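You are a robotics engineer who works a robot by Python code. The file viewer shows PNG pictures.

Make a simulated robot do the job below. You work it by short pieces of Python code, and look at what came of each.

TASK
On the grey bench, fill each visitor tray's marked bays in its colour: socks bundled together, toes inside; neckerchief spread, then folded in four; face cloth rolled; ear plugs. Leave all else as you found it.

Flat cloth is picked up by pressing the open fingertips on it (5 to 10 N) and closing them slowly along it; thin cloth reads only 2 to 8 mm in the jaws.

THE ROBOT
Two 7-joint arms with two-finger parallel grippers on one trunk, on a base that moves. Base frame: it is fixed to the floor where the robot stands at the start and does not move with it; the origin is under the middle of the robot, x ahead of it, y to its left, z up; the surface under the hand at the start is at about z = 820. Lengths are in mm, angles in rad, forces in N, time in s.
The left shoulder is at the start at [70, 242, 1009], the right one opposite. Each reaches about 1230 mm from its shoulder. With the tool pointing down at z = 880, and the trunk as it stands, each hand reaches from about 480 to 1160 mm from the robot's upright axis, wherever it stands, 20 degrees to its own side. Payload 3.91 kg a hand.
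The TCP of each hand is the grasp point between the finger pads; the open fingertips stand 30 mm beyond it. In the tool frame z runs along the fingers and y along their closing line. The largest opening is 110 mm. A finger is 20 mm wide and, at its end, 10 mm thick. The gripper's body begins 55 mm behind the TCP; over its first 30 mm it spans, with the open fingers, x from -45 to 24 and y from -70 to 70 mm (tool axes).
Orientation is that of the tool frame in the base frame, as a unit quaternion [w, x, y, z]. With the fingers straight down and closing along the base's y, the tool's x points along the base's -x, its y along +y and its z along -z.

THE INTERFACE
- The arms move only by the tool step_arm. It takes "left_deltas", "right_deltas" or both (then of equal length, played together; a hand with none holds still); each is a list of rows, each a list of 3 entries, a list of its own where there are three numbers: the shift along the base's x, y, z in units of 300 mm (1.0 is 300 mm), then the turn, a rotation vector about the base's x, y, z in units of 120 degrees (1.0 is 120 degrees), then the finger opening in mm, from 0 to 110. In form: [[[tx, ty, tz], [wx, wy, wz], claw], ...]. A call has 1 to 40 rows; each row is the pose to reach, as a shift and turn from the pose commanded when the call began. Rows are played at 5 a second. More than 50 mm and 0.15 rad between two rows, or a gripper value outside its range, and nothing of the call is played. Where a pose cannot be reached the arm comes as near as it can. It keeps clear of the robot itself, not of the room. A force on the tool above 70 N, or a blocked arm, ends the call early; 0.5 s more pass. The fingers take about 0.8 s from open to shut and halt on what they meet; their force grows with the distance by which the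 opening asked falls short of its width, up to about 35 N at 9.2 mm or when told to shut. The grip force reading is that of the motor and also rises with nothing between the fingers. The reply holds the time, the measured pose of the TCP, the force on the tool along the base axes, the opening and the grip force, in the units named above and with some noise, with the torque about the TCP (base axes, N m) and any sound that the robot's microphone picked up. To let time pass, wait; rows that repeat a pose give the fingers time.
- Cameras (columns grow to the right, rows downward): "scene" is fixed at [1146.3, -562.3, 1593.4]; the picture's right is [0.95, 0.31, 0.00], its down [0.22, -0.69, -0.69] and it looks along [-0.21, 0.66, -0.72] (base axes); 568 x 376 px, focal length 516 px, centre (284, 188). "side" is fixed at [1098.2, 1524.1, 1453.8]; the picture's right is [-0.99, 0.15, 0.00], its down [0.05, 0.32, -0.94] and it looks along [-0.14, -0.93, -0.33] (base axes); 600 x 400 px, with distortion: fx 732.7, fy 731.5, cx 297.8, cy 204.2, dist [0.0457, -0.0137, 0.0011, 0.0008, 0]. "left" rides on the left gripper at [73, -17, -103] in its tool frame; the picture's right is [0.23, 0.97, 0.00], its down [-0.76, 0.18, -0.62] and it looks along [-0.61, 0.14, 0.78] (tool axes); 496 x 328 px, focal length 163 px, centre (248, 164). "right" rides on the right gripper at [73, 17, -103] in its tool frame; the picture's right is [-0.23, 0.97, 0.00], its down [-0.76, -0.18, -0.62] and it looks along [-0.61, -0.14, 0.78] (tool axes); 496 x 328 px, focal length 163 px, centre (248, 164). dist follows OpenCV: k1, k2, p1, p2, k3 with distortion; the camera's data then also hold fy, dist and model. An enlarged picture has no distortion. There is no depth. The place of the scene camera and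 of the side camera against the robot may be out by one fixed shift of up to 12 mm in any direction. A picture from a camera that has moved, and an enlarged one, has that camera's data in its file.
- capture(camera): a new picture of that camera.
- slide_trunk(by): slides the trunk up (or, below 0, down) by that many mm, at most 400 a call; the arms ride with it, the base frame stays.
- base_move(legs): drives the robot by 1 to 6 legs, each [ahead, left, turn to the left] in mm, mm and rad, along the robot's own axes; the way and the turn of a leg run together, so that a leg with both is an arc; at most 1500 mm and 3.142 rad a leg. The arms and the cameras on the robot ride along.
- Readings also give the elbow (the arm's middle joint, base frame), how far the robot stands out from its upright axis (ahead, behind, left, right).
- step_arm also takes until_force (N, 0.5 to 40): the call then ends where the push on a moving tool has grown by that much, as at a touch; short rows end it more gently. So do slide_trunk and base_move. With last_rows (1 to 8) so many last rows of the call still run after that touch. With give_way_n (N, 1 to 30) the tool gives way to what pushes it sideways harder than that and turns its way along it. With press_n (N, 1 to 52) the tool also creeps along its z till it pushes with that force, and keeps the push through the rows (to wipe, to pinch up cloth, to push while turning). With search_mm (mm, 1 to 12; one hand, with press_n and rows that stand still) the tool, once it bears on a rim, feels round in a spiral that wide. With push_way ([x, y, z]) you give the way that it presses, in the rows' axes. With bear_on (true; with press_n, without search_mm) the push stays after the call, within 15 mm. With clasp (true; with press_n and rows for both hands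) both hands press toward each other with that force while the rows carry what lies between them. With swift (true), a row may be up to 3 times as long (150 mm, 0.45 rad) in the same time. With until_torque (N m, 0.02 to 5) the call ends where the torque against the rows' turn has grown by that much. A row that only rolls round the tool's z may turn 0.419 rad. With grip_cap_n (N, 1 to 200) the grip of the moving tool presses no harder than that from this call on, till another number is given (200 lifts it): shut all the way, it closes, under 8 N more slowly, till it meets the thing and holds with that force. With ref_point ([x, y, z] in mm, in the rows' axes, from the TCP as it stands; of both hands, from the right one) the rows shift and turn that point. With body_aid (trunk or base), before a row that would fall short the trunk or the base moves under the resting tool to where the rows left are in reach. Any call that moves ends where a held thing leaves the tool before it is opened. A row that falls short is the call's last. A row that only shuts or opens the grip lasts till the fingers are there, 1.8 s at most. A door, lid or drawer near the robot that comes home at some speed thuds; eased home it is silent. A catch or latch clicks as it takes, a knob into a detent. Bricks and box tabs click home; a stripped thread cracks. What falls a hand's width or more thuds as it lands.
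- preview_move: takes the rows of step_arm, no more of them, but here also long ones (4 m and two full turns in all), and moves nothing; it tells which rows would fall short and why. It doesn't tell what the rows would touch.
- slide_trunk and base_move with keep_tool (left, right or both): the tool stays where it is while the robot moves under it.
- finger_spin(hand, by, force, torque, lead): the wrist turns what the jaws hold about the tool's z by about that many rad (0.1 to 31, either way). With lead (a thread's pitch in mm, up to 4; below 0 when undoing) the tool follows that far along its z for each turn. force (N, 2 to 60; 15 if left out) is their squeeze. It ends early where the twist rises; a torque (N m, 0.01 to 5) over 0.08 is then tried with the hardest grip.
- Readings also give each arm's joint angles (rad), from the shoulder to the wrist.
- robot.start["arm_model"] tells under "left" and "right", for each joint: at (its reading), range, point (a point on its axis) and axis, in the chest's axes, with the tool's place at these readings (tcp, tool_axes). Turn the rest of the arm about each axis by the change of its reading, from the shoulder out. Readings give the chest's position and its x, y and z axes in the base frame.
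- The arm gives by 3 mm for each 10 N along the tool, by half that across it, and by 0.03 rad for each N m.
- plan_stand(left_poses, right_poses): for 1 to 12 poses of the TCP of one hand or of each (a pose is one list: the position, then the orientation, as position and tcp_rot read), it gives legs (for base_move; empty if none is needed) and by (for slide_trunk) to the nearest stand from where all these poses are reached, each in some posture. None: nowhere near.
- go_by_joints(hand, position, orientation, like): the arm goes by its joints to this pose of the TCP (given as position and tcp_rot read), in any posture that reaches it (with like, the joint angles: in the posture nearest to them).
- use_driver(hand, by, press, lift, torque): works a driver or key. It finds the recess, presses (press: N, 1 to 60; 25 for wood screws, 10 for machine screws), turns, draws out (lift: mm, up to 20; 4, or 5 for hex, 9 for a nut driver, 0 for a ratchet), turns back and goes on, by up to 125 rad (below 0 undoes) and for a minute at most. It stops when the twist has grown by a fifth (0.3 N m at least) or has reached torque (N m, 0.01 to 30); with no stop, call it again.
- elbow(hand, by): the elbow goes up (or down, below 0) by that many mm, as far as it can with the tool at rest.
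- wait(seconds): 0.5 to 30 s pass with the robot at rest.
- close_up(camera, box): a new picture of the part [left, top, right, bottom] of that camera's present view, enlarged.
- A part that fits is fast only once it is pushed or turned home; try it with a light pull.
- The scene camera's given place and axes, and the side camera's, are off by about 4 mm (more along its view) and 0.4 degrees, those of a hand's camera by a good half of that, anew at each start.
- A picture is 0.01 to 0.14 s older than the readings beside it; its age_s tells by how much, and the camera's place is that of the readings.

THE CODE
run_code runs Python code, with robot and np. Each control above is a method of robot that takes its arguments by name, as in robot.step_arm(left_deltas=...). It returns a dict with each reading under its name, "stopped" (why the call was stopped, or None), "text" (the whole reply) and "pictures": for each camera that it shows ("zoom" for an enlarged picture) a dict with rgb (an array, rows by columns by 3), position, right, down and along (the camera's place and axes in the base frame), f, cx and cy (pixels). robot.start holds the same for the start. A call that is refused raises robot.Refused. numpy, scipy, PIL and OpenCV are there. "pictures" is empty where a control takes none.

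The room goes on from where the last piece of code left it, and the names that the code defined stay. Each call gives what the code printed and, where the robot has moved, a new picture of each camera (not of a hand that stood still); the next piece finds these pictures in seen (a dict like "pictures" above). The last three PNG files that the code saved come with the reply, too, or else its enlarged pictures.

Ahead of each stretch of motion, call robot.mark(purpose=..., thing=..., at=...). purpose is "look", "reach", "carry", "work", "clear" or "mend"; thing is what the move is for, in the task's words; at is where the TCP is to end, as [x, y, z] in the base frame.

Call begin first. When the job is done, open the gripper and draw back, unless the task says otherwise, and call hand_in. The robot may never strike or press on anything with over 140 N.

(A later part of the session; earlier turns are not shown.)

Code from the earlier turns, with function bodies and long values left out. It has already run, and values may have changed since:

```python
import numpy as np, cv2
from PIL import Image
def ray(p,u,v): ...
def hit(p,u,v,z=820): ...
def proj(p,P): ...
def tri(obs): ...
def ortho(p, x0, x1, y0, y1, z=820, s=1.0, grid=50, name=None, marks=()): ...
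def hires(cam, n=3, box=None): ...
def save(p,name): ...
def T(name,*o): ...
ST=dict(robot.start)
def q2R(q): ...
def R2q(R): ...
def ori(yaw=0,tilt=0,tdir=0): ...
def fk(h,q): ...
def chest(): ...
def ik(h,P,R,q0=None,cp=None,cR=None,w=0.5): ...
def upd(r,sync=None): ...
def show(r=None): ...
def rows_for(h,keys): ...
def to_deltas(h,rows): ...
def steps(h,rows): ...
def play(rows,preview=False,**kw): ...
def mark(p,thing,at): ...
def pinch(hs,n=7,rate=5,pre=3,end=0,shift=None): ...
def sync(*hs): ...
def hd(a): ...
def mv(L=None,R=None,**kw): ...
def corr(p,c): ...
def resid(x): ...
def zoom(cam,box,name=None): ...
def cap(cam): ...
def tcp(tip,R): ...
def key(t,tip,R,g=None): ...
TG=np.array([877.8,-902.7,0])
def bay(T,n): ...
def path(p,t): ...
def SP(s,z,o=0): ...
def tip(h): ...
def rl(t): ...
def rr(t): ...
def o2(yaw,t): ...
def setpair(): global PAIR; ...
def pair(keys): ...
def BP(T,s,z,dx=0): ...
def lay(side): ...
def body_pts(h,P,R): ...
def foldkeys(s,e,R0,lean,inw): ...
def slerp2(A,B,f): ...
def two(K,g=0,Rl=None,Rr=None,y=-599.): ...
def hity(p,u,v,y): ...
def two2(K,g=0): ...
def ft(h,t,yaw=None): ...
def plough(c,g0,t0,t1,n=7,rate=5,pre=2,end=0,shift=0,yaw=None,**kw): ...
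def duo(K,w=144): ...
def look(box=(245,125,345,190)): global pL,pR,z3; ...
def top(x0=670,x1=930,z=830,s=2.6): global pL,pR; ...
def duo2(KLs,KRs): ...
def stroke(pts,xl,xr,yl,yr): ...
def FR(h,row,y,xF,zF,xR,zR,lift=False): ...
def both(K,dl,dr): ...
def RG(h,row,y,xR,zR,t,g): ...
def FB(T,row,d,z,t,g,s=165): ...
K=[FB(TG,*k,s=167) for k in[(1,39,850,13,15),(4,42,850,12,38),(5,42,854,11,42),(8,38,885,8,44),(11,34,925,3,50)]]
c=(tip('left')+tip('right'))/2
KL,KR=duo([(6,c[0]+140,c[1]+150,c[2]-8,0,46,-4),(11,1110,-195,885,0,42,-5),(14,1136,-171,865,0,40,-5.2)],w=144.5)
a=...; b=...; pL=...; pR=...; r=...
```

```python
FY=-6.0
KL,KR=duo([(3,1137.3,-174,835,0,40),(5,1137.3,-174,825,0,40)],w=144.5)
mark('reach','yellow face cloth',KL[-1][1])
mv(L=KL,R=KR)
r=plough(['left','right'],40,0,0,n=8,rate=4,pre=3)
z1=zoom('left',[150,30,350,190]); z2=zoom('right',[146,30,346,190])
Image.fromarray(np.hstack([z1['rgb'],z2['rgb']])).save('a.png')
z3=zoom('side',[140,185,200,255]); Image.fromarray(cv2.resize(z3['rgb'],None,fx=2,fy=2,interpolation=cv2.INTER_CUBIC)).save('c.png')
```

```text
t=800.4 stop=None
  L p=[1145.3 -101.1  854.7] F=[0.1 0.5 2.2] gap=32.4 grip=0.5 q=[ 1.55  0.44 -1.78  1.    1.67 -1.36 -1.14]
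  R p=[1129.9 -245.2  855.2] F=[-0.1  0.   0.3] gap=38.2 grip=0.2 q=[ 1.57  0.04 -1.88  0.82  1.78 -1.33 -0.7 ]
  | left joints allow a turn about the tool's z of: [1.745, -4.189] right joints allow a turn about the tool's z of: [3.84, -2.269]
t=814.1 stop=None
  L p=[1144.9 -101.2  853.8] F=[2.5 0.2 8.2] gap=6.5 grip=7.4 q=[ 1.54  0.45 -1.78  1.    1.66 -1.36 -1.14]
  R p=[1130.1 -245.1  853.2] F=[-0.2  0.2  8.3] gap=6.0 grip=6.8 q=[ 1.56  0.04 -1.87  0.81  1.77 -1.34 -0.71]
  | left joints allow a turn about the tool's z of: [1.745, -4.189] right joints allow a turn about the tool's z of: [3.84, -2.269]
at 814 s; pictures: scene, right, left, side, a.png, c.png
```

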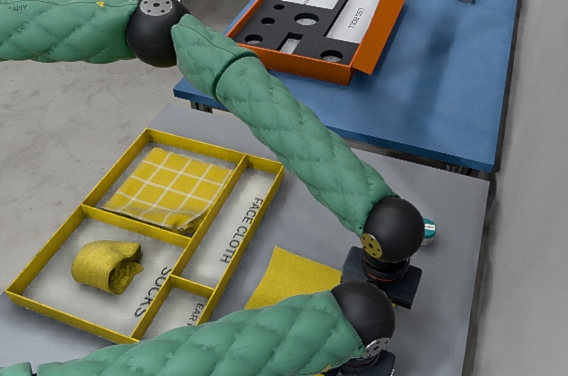

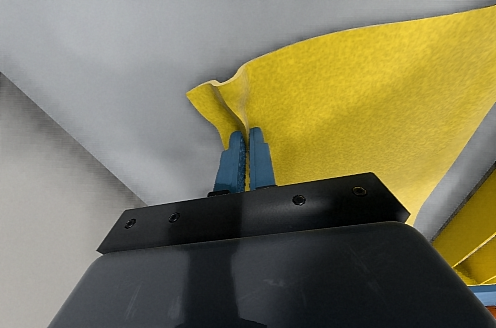

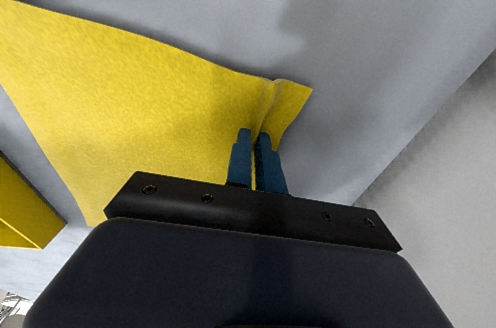

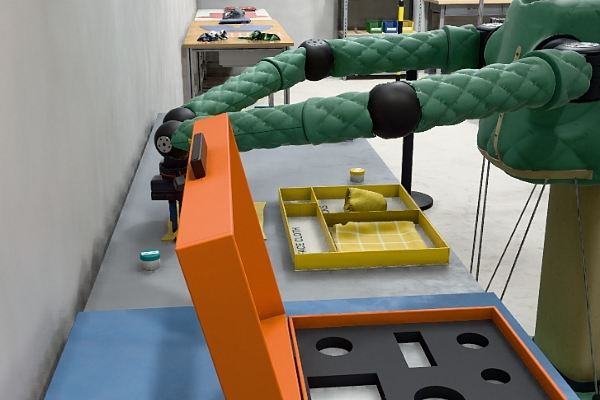

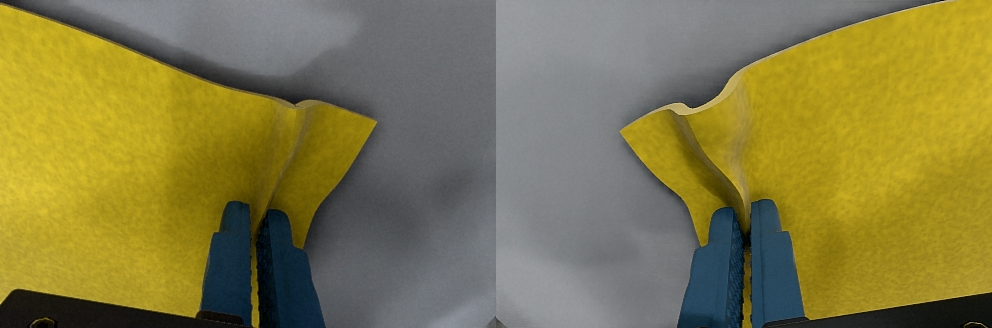

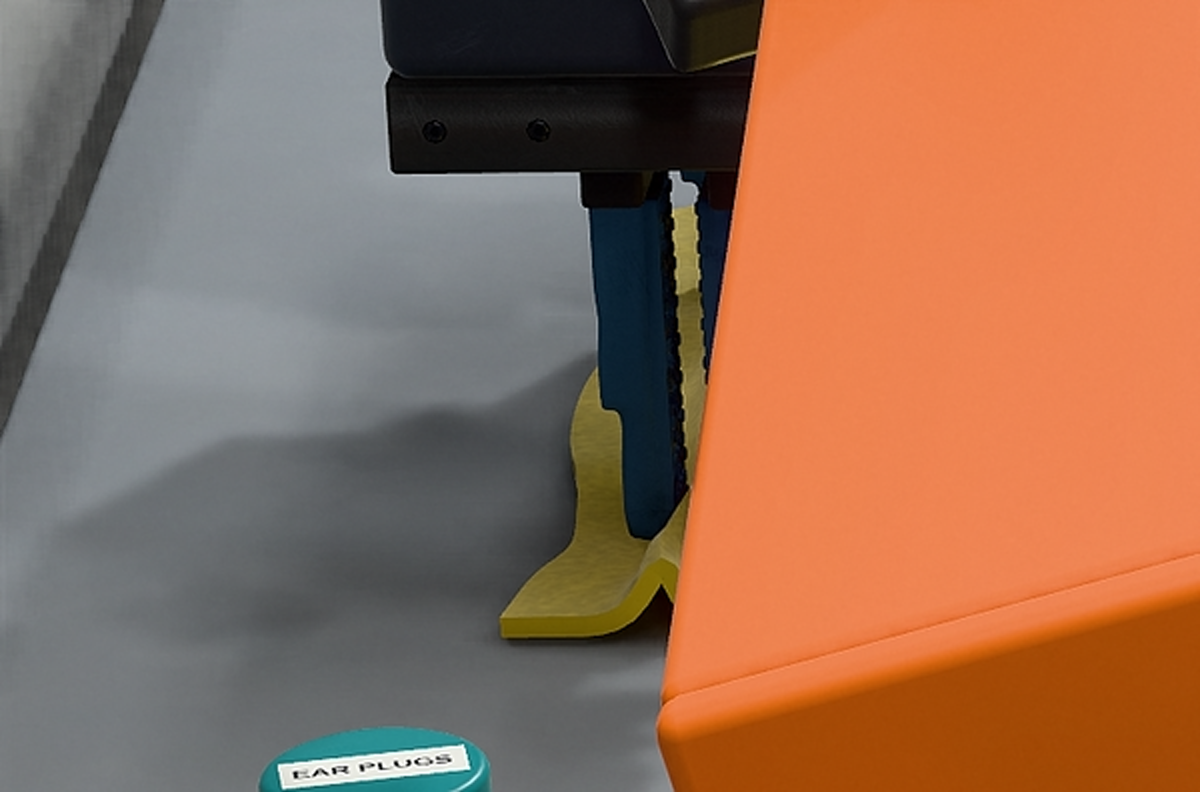

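```python
sync(); YW=-620; FY=0
KL,KR=duo([(1,1137.3,-173.5,826,0,0,-6),(3,1132,-175,840,0,0,-6),(6,1100,-185,900,0,0,-6),(11,1035,-225,1010,0,0,-5),(16,990,-350,1062,0,0,-3),(23,955,-570,1060,0,0,-.5),(26,945,-615,1042,0,0,0),(29,920,YW,1015,0,0,0),(35,828,YW,938,2,0,0),(40,748,YW,880,8,0,0),(44,706,YW,866,16,0,0),(47,708,YW,868,28,0,0),(51,733,YW,867,44,0,0),(54,742,YW,855,52,0,0)],w=144.5)
r=mv(L=KL,R=KR,preview=True)
if 'every row' in r['text']:
    mark('carry','yellow face cloth',KL[-1][1])
    r=mv(L=KL,R=KR); look((260,130,340,185))
```

```text
left rows 54 max step 36.0 0.075
right rows 54 max step 35.9 0.075
every row is in reach
t=826.7 stop=None
  L p=[ 765.  -549.3  870.8] F=[0.2 0.7 0.5] gap=5.3 grip=3.5 q=[ 1.4   0.07 -1.66  1.33  2.28 -1.71 -0.3 ]
  R p=[ 764.8 -692.9  870.8] F=[-0.7 -0.5 -0.7] gap=5.3 grip=3.3 q=[ 1.67  0.93 -2.04  1.71  2.18 -1.86 -0.83]
  | left joints allow a turn about the tool's z of: [2.793, -3.665] right joints allow a turn about the tool's z of: [4.014, -2.269]
at 827 s; pictures: scene, right, left, side, a.png, c.png
```

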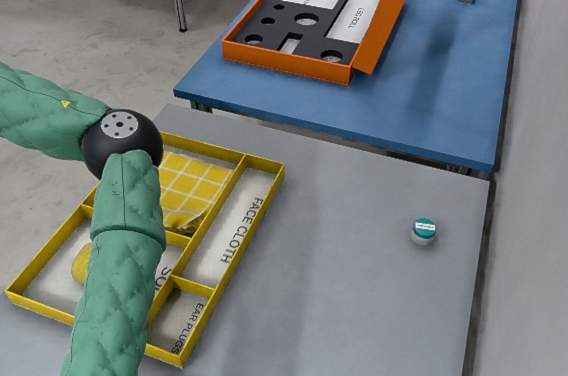

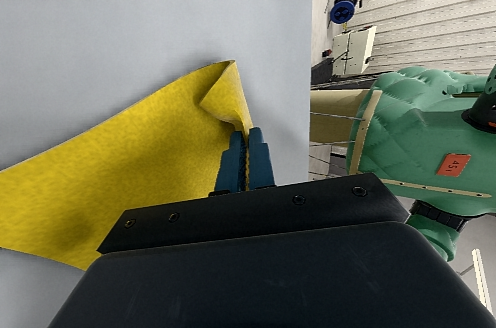

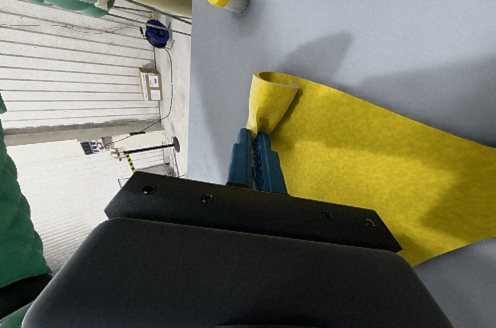

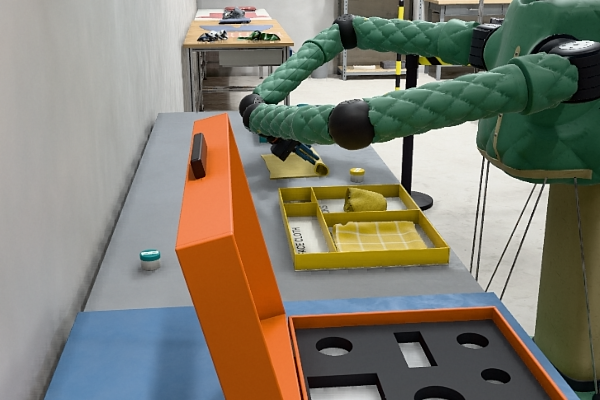

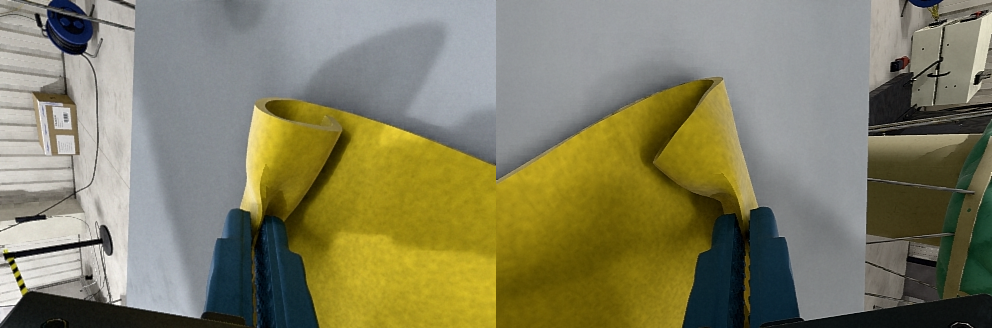

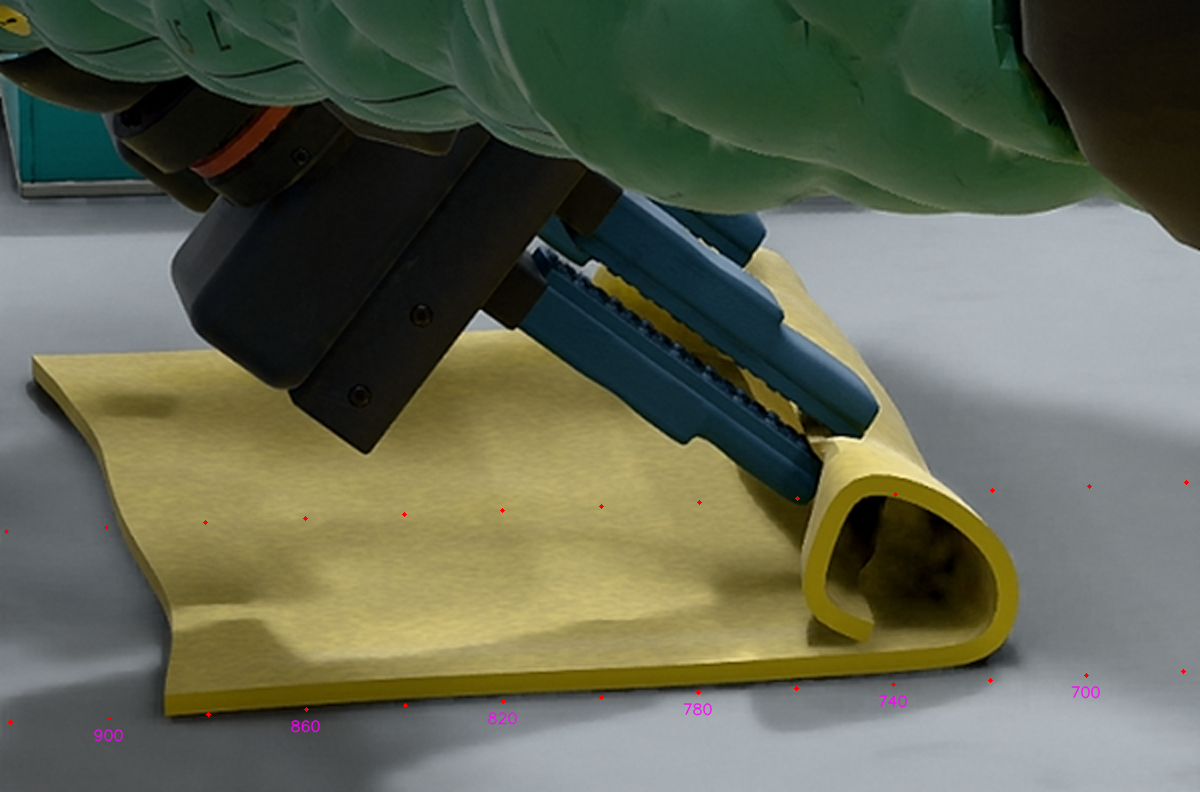

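```python
KL,KR=duo([(3,748,YW,846,54,0),(6,758,YW,839.5,55,0)],w=144.5)
mark('work','yellow face cloth roll',KL[-1][1])
r=mv(L=KL,R=KR); look((260,130,340,185))
z2=zoom('right',[175,45,285,150]); Image.fromarray(cv2.resize(z2['rgb'],None,fx=1.6,fy=1.6,interpolation=cv2.INTER_CUBIC)).save('b.png')
```

```text
t=828.5 stop=None
  L p=[ 782.1 -549.3  853.8] F=[0.2 0.7 0.2] gap=5.3 grip=4.1 q=[ 1.36  0.04 -1.66  1.24  2.29 -1.76 -0.35]
  R p=[ 781.5 -693.3  853.7] F=[-0.5 -0.4 -0.5] gap=5.3 grip=3.8 q=[ 1.63  0.89 -2.04  1.64  2.2  -1.88 -0.86]
  | left joints allow a turn about the tool's z of: [2.793, -3.665] right joints allow a turn about the tool's z of: [4.014, -2.094]
at 828 s; pictures: scene, right, left, side, a.png, c.png, b.png
```

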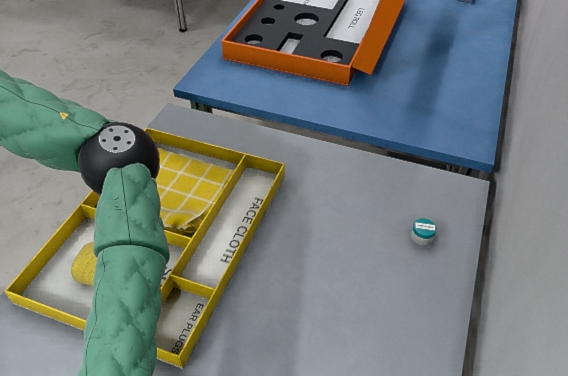

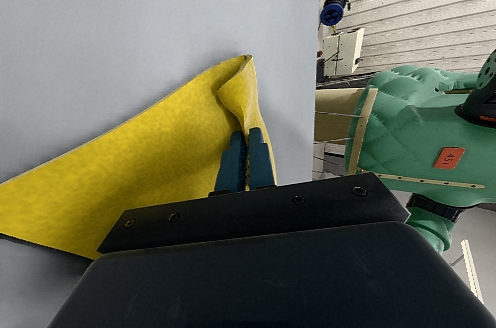

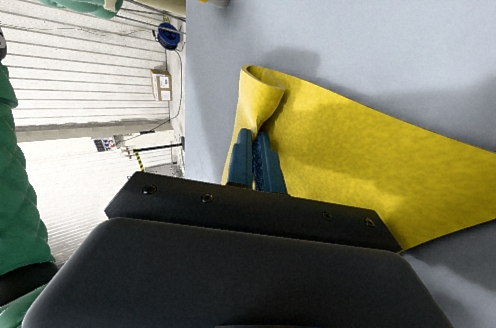

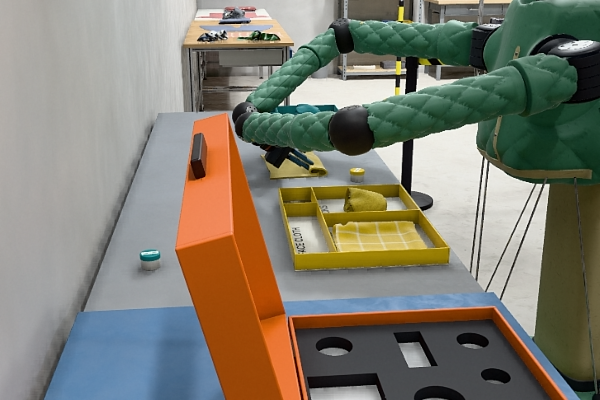

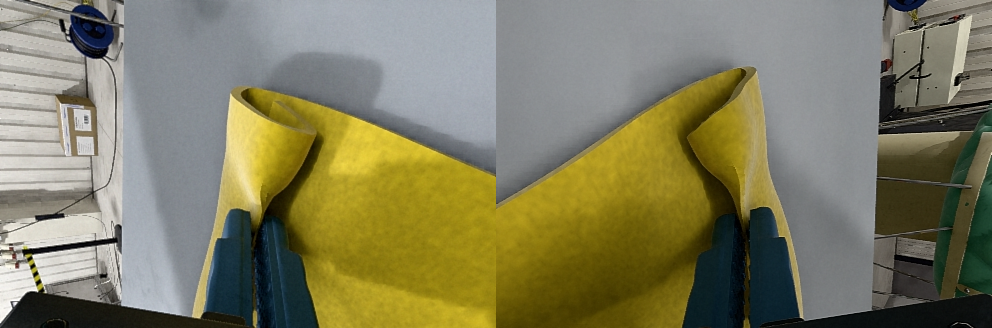

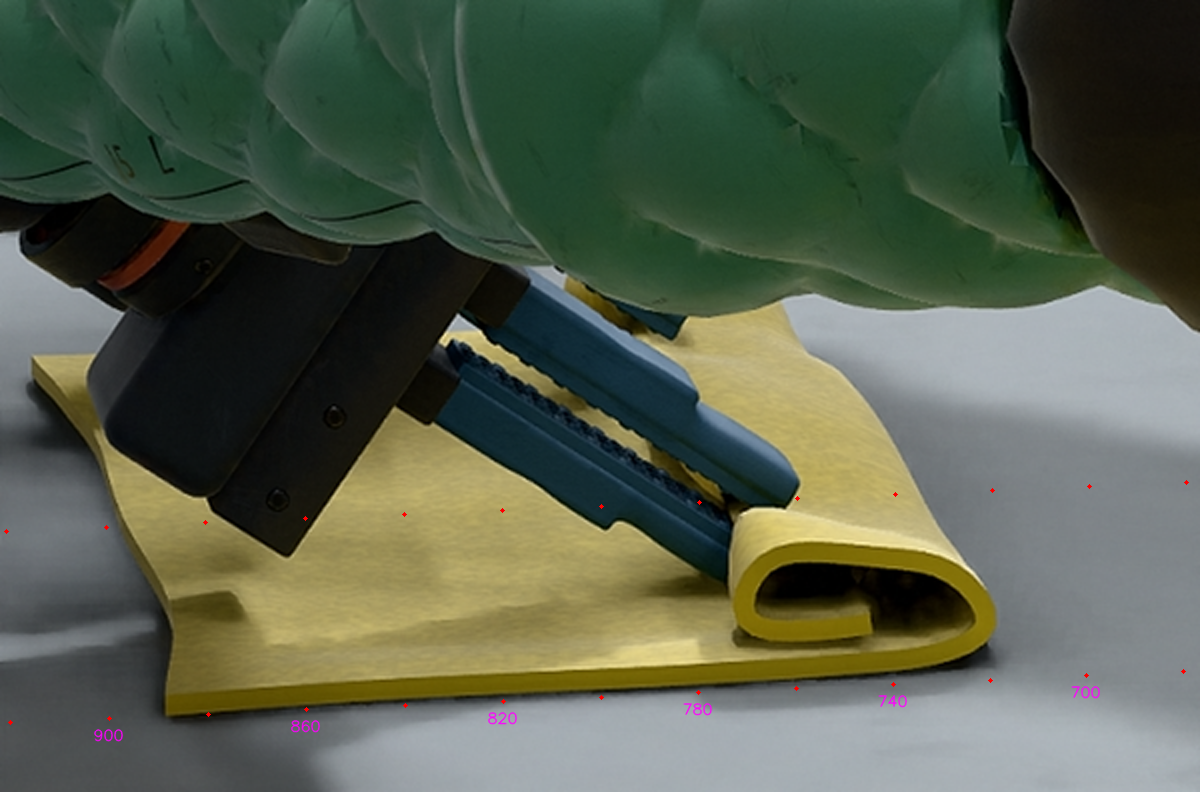

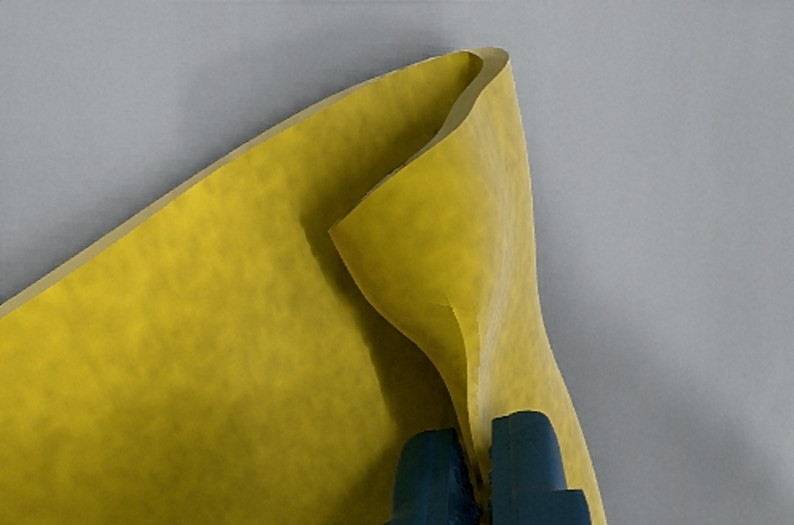

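```python
u,v=330/1.6,232/1.6
print(z2['position'],[hit(z2,u,v,z) for z in(828,835,845,855)])
print(hity(z3,567/2,285/2,-745))
z4=zoom('right',[205,65,255,115]); Image.fromarray(cv2.resize(z4['rgb'],None,fx=2.4,fy=2.4,interpolation=cv2.INTER_CUBIC)).save('b.png')
z5=zoom('side',[288,145,318,168]); Image.fromarray(cv2.resize(z5['rgb'],None,fx=2,fy=2,interpolation=cv2.INTER_CUBIC)).save('c.png')
```

```text
[ 856.88 -766.85  929.24] [array([ 768.15, -738.79,  828.  ]), array([ 774.29, -740.73,  835.  ]), array([ 783.05, -743.5 ,  845.  ]), array([ 791.82, -746.27,  855.  ])]
[ 769.52 -745.    838.37]
at 828 s; pictures: b.png, c.png
```

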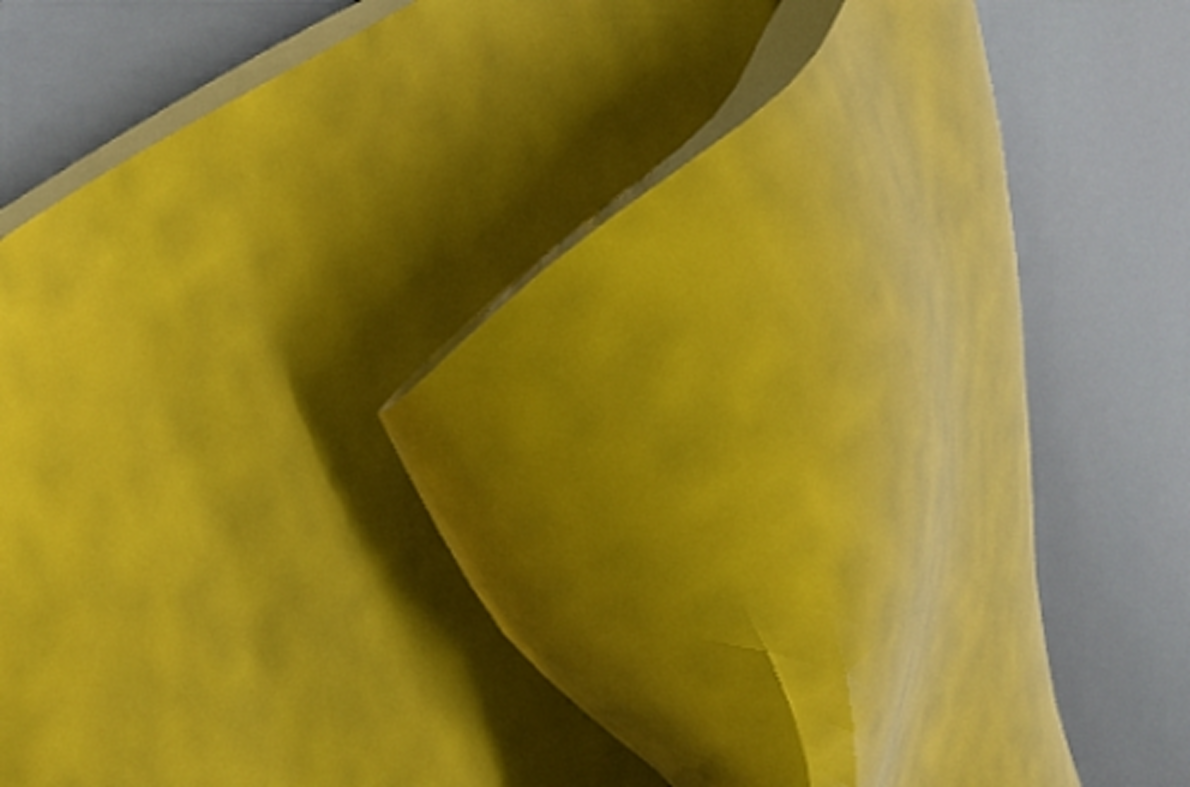

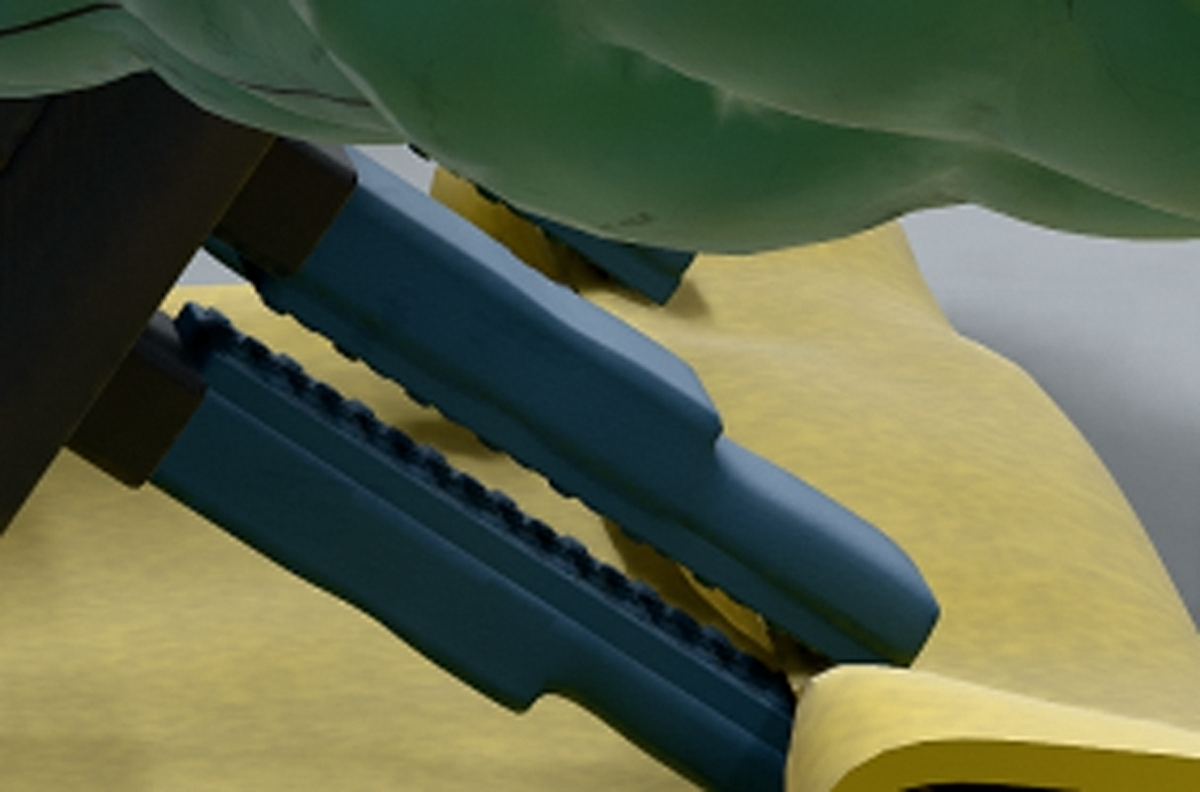

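```python
KL,KR=duo([(2,755,YW,843,55,18),(3,755,YW,845,55,22),(6,790,YW,860,53,24),(9,788,YW,880,32,48),(13,750,YW,876,-2,68)],w=144.5)
mark('clear','yellow face cloth roll',KL[-1][1])
r=mv(L=KL,R=KR); look((260,135,340,188)); top()
```

```text
t=832.5 stop=None
  L p=[ 748.9 -549.   902.7] F=[0.6 0.8 0. ] gap=68.4 grip=0.0 q=[ 1.69  0.11 -1.83  1.79  1.59 -1.31  0.08]
  R p=[ 748.3 -692.7  902.5] F=[-0.4 -0.2 -0.1] gap=67.9 grip=0.0 q=[ 1.81  1.21 -2.    2.17  1.48 -1.33 -0.6 ]
  | left joints allow a turn about the tool's z of: [2.967, -2.967] right joints allow a turn about the tool's z of: [3.491, -2.269]
at 832 s; pictures: scene, right, left, side, a.png, c.png, b.png
```

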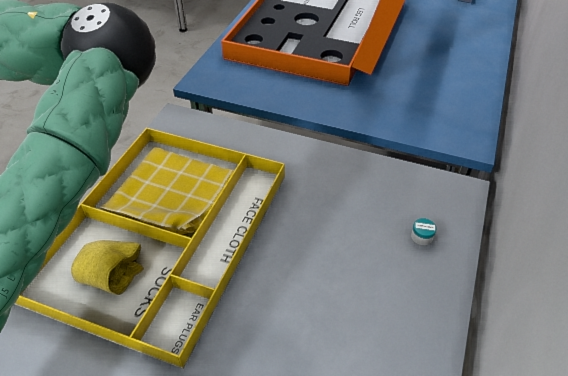

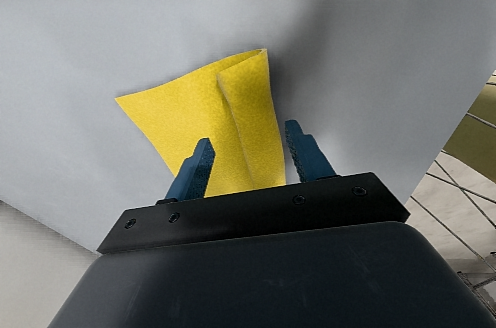

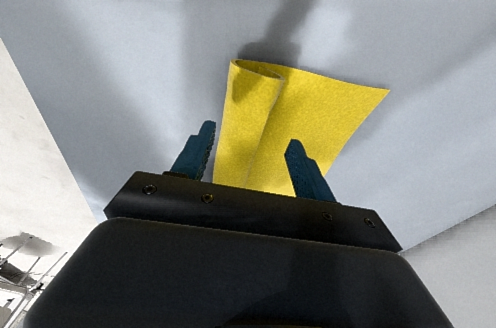

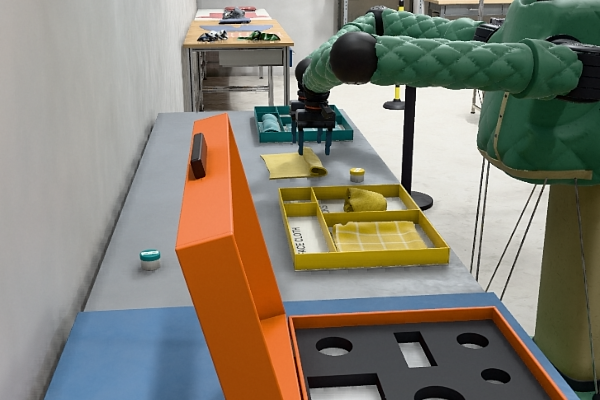

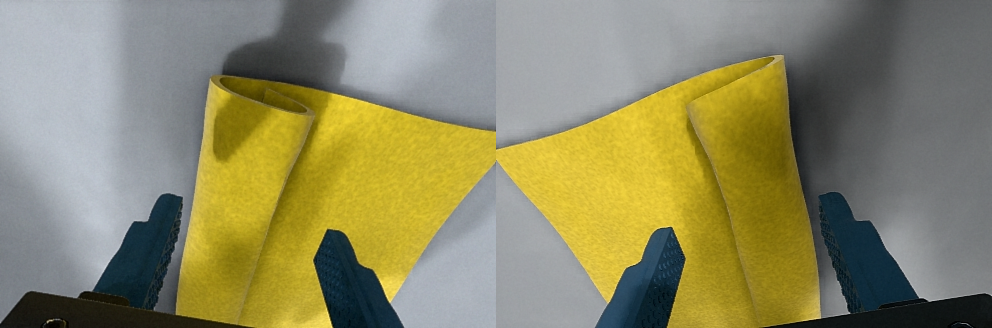

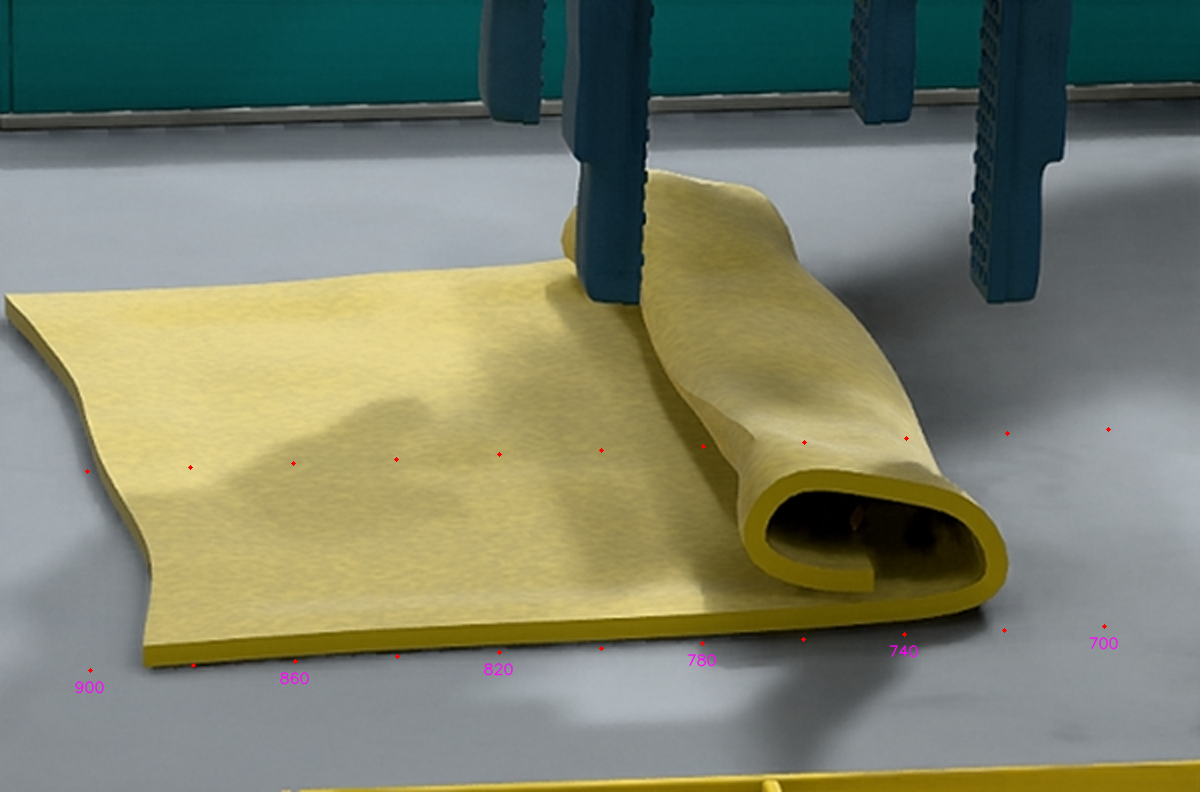

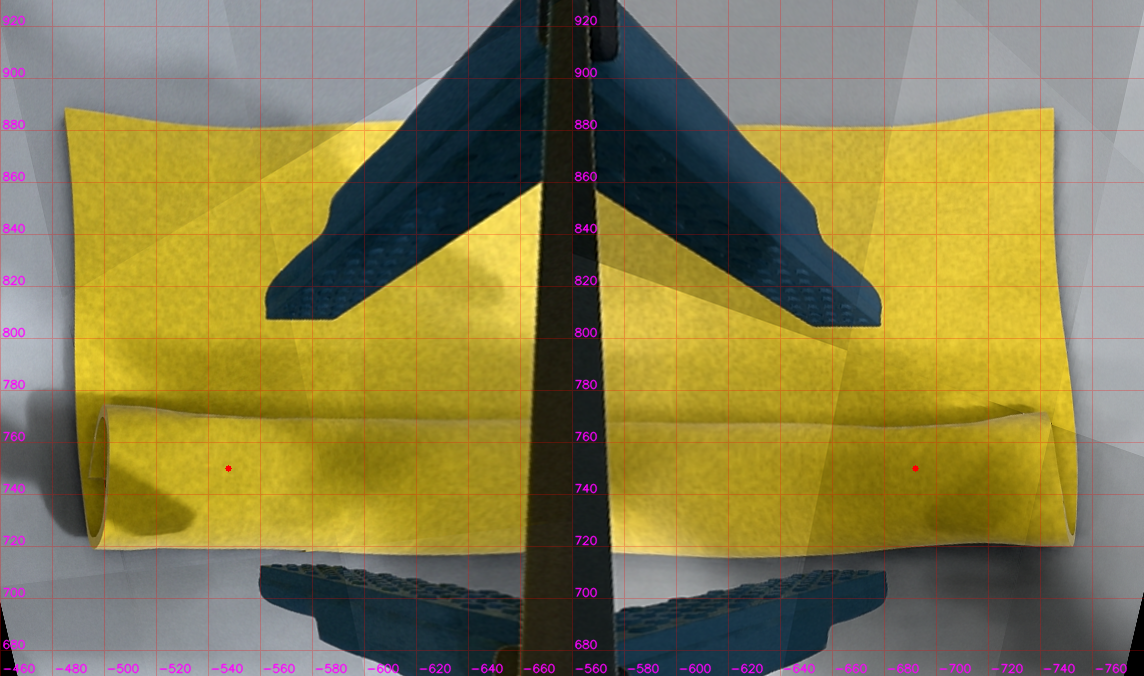

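```python
FY=0.5; ZO=2.8; yl,yr=-547.5,-692
K=[(3,778,845,712,842),(5,777,830.5,714,827),(6,775,830,716,827),(11,751,830,717,828),(12,752,831,717,828),
   (16,815,830,718,829),(18,820,823,720,830),(21,820,823,728,837),(24,820,823,743,840),(28,820,823,768,840),(32,820,823,792,841)]
KL,KR=both(K,-1,0)
r=mv(L=KL,R=KR,preview=True)
if 'every row' in r['text']:
    mark('work','yellow face cloth roll',KL[-1][1])
    r=mv(L=KL,R=KR); look((255,135,335,188))
```

```text
left rows 32 max step 12.7 0.068
right rows 32 max step 12.8 0.07
every row is in reach
t=839.2 stop=None
  L p=[ 819.8 -549.8  861.6] F=[-0.3  2.2  5.9] gap=31.0 grip=0.1 q=[ 1.5   0.07 -1.73  1.37  2.   -1.52 -0.32]
  R p=[ 819.4 -692.7  860.9] F=[-1.7 -0.3  4.7] gap=29.8 grip=0.0 q=[ 1.71  0.96 -2.02  1.75  1.92 -1.59 -0.85]
  | left joints allow a turn about the tool's z of: [2.618, -3.665] right joints allow a turn about the tool's z of: [4.014, -2.094]
at 839 s; pictures: scene, right, left, side, a.png, c.png
```

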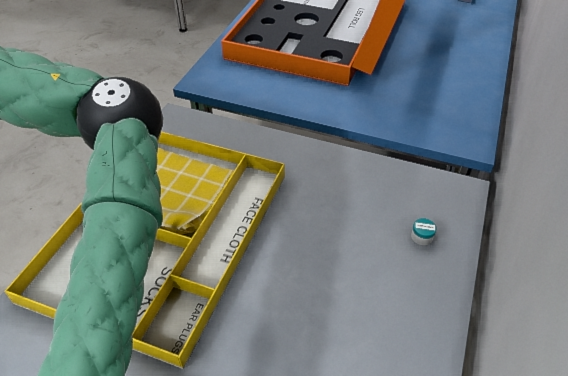

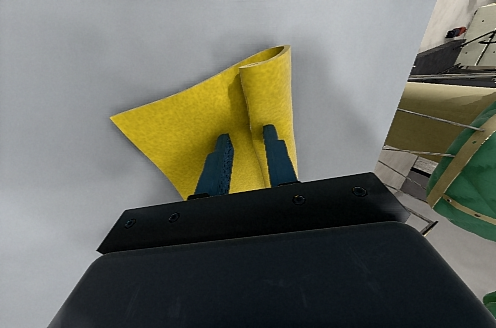

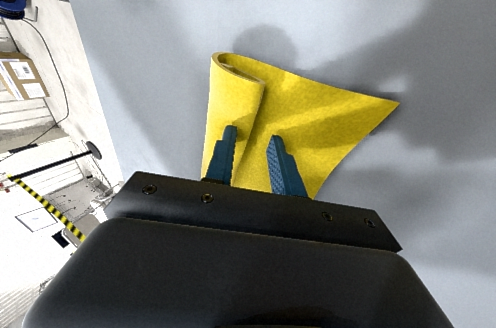

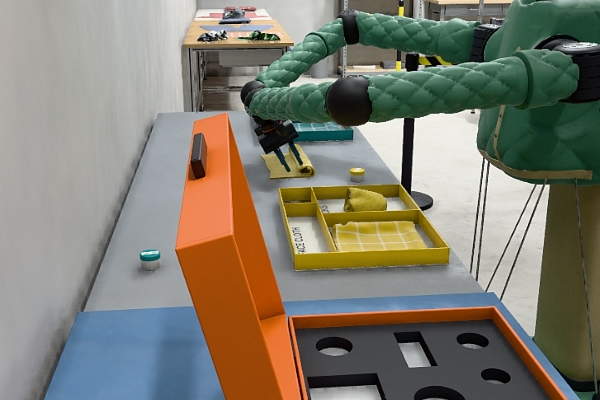

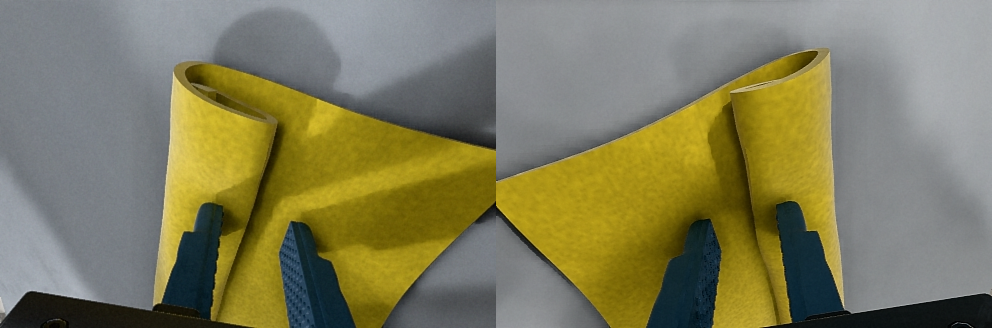

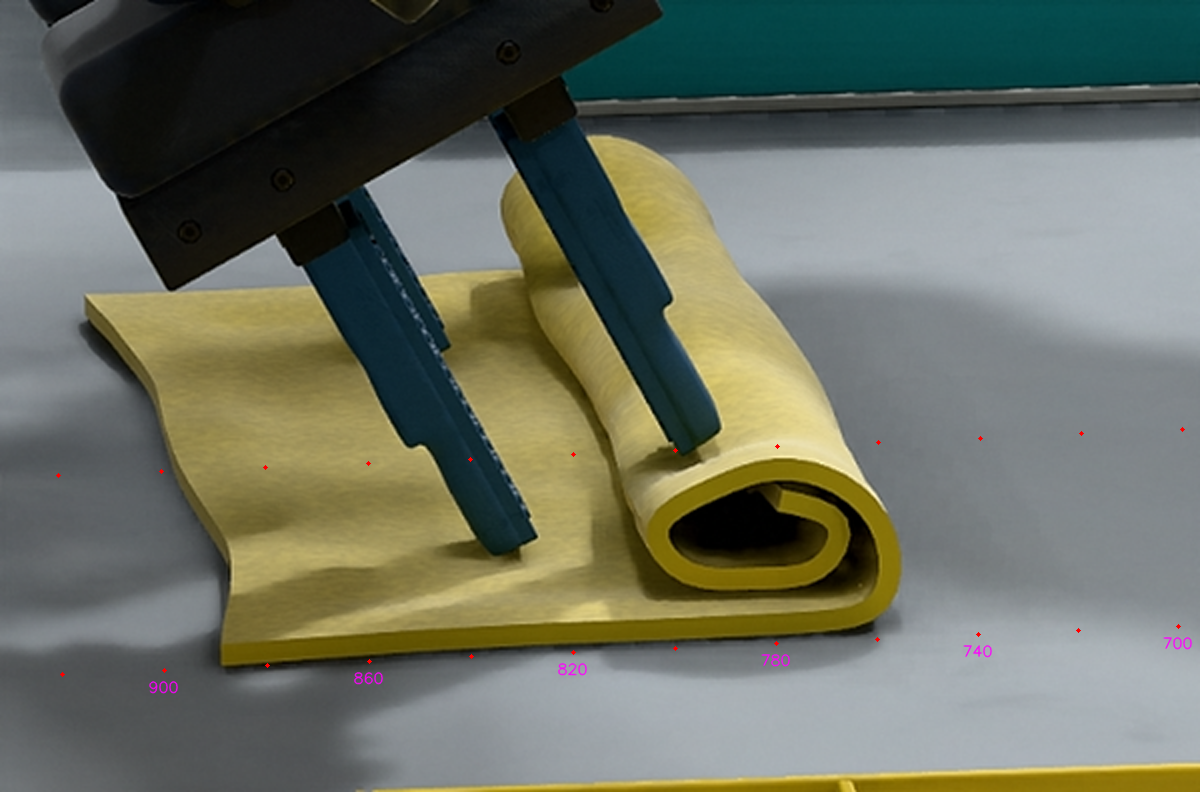

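```python
K=[(2,824,830,788,857),(5,853,829,752,856),(7,855,825,747,841),(9,855,823.5,748,827),(11,855,823.5,757,829),(14,855,823.5,766,838),(17,855,823.5,781,842),(21,855,823.5,806,842.5),(25,855,823.5,829,843.5),
   (27,859,830,824,859),(30,874,829,790,859),(32,874,825,783,843),(34,874,823.5,785,827),(36,874,823.5,794,829),(39,874,823.5,803,838),(42,874,823.5,818,843),(45,874,823.5,836,844.5),(48,874,823.5,853,846)]
KL,KR=both(K,-0.5,0)
r=mv(L=KL,R=KR,preview=True)
if 'every row' in r['text']:
    mark('work','yellow face cloth roll',KL[-1][1])
    r=mv(L=KL,R=KR); look((245,135,325,188))
```

```text
left rows 48 max step 7.5 0.128
right rows 48 max step 7.5 0.131
every row is in reach
t=849.8 stop=None
  L p=[ 883.2 -549.   861.4] F=[0.  0.7 6.1] gap=27.4 grip=0.0 q=[ 1.44 -0.02 -1.7   1.04  2.13 -1.74 -0.5 ]
  R p=[ 882.3 -692.2  860.8] F=[-1.2 -0.7  4.8] gap=26.9 grip=0.1 q=[ 1.65  0.8  -2.    1.46  2.07 -1.79 -0.97]
  | left joints allow a turn about the tool's z of: [2.443, -3.84] right joints allow a turn about the tool's z of: [4.189, -2.094]
at 850 s; pictures: scene, right, left, side, a.png, c.png
```

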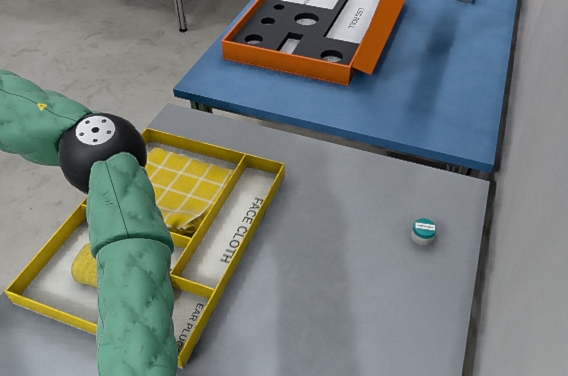

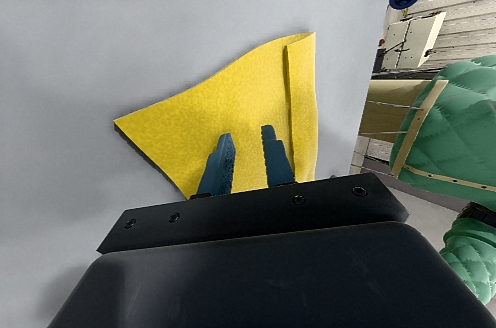

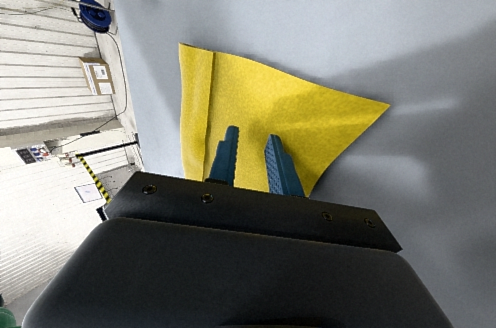

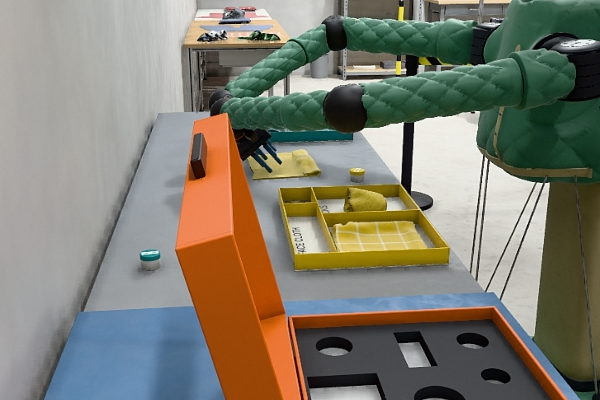

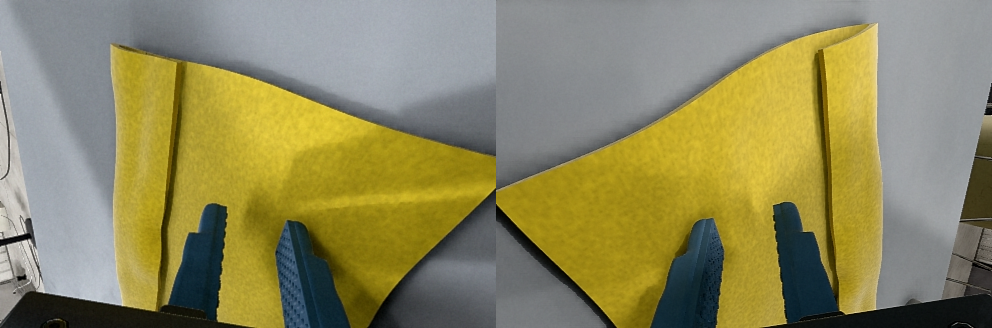

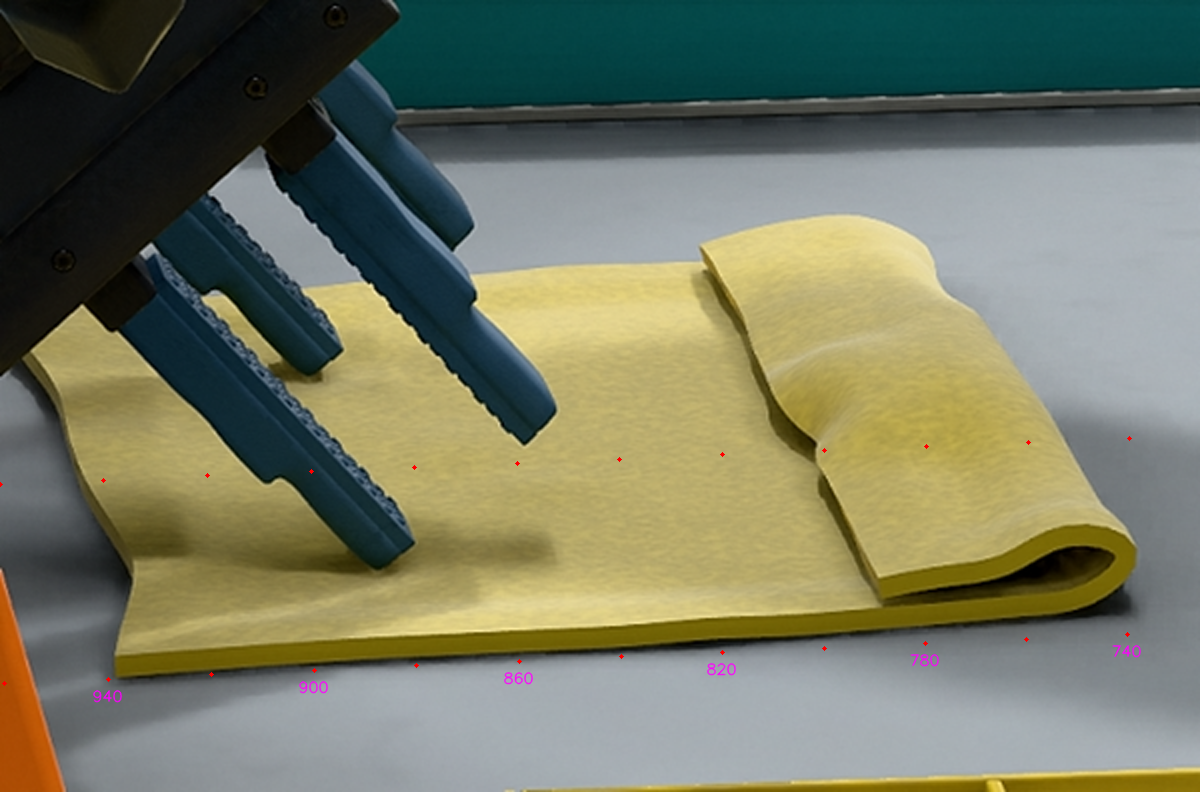

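```python
FY=0
KL,KR=duo([(2,866,YW,858,38,28),(7,815,YW,876,14,38),(12,760,YW,866,-10,42)],w=144.5)
mark('mend','yellow face cloth roll',KL[-1][1])
r=mv(L=KL,R=KR); look((255,135,335,188)); top(700,960)
```

```text
t=852.8 stop=None
  L p=[ 754.4 -549.2  892.7] F=[0.7 0.8 0. ] gap=42.0 grip=0.1 q=[ 1.71  0.1  -1.88  1.82  1.45 -1.27  0.17]
  R p=[ 753.8 -692.7  892.9] F=[-0.2 -0.4  0. ] gap=42.5 grip=0.2 q=[ 1.78  1.23 -2.    2.21  1.32 -1.25 -0.55]
  | left joints allow a turn about the tool's z of: [3.142, -3.142] right joints allow a turn about the tool's z of: [3.491, -2.443]
at 853 s; pictures: scene, right, left, side, a.png, c.png, b.png
```

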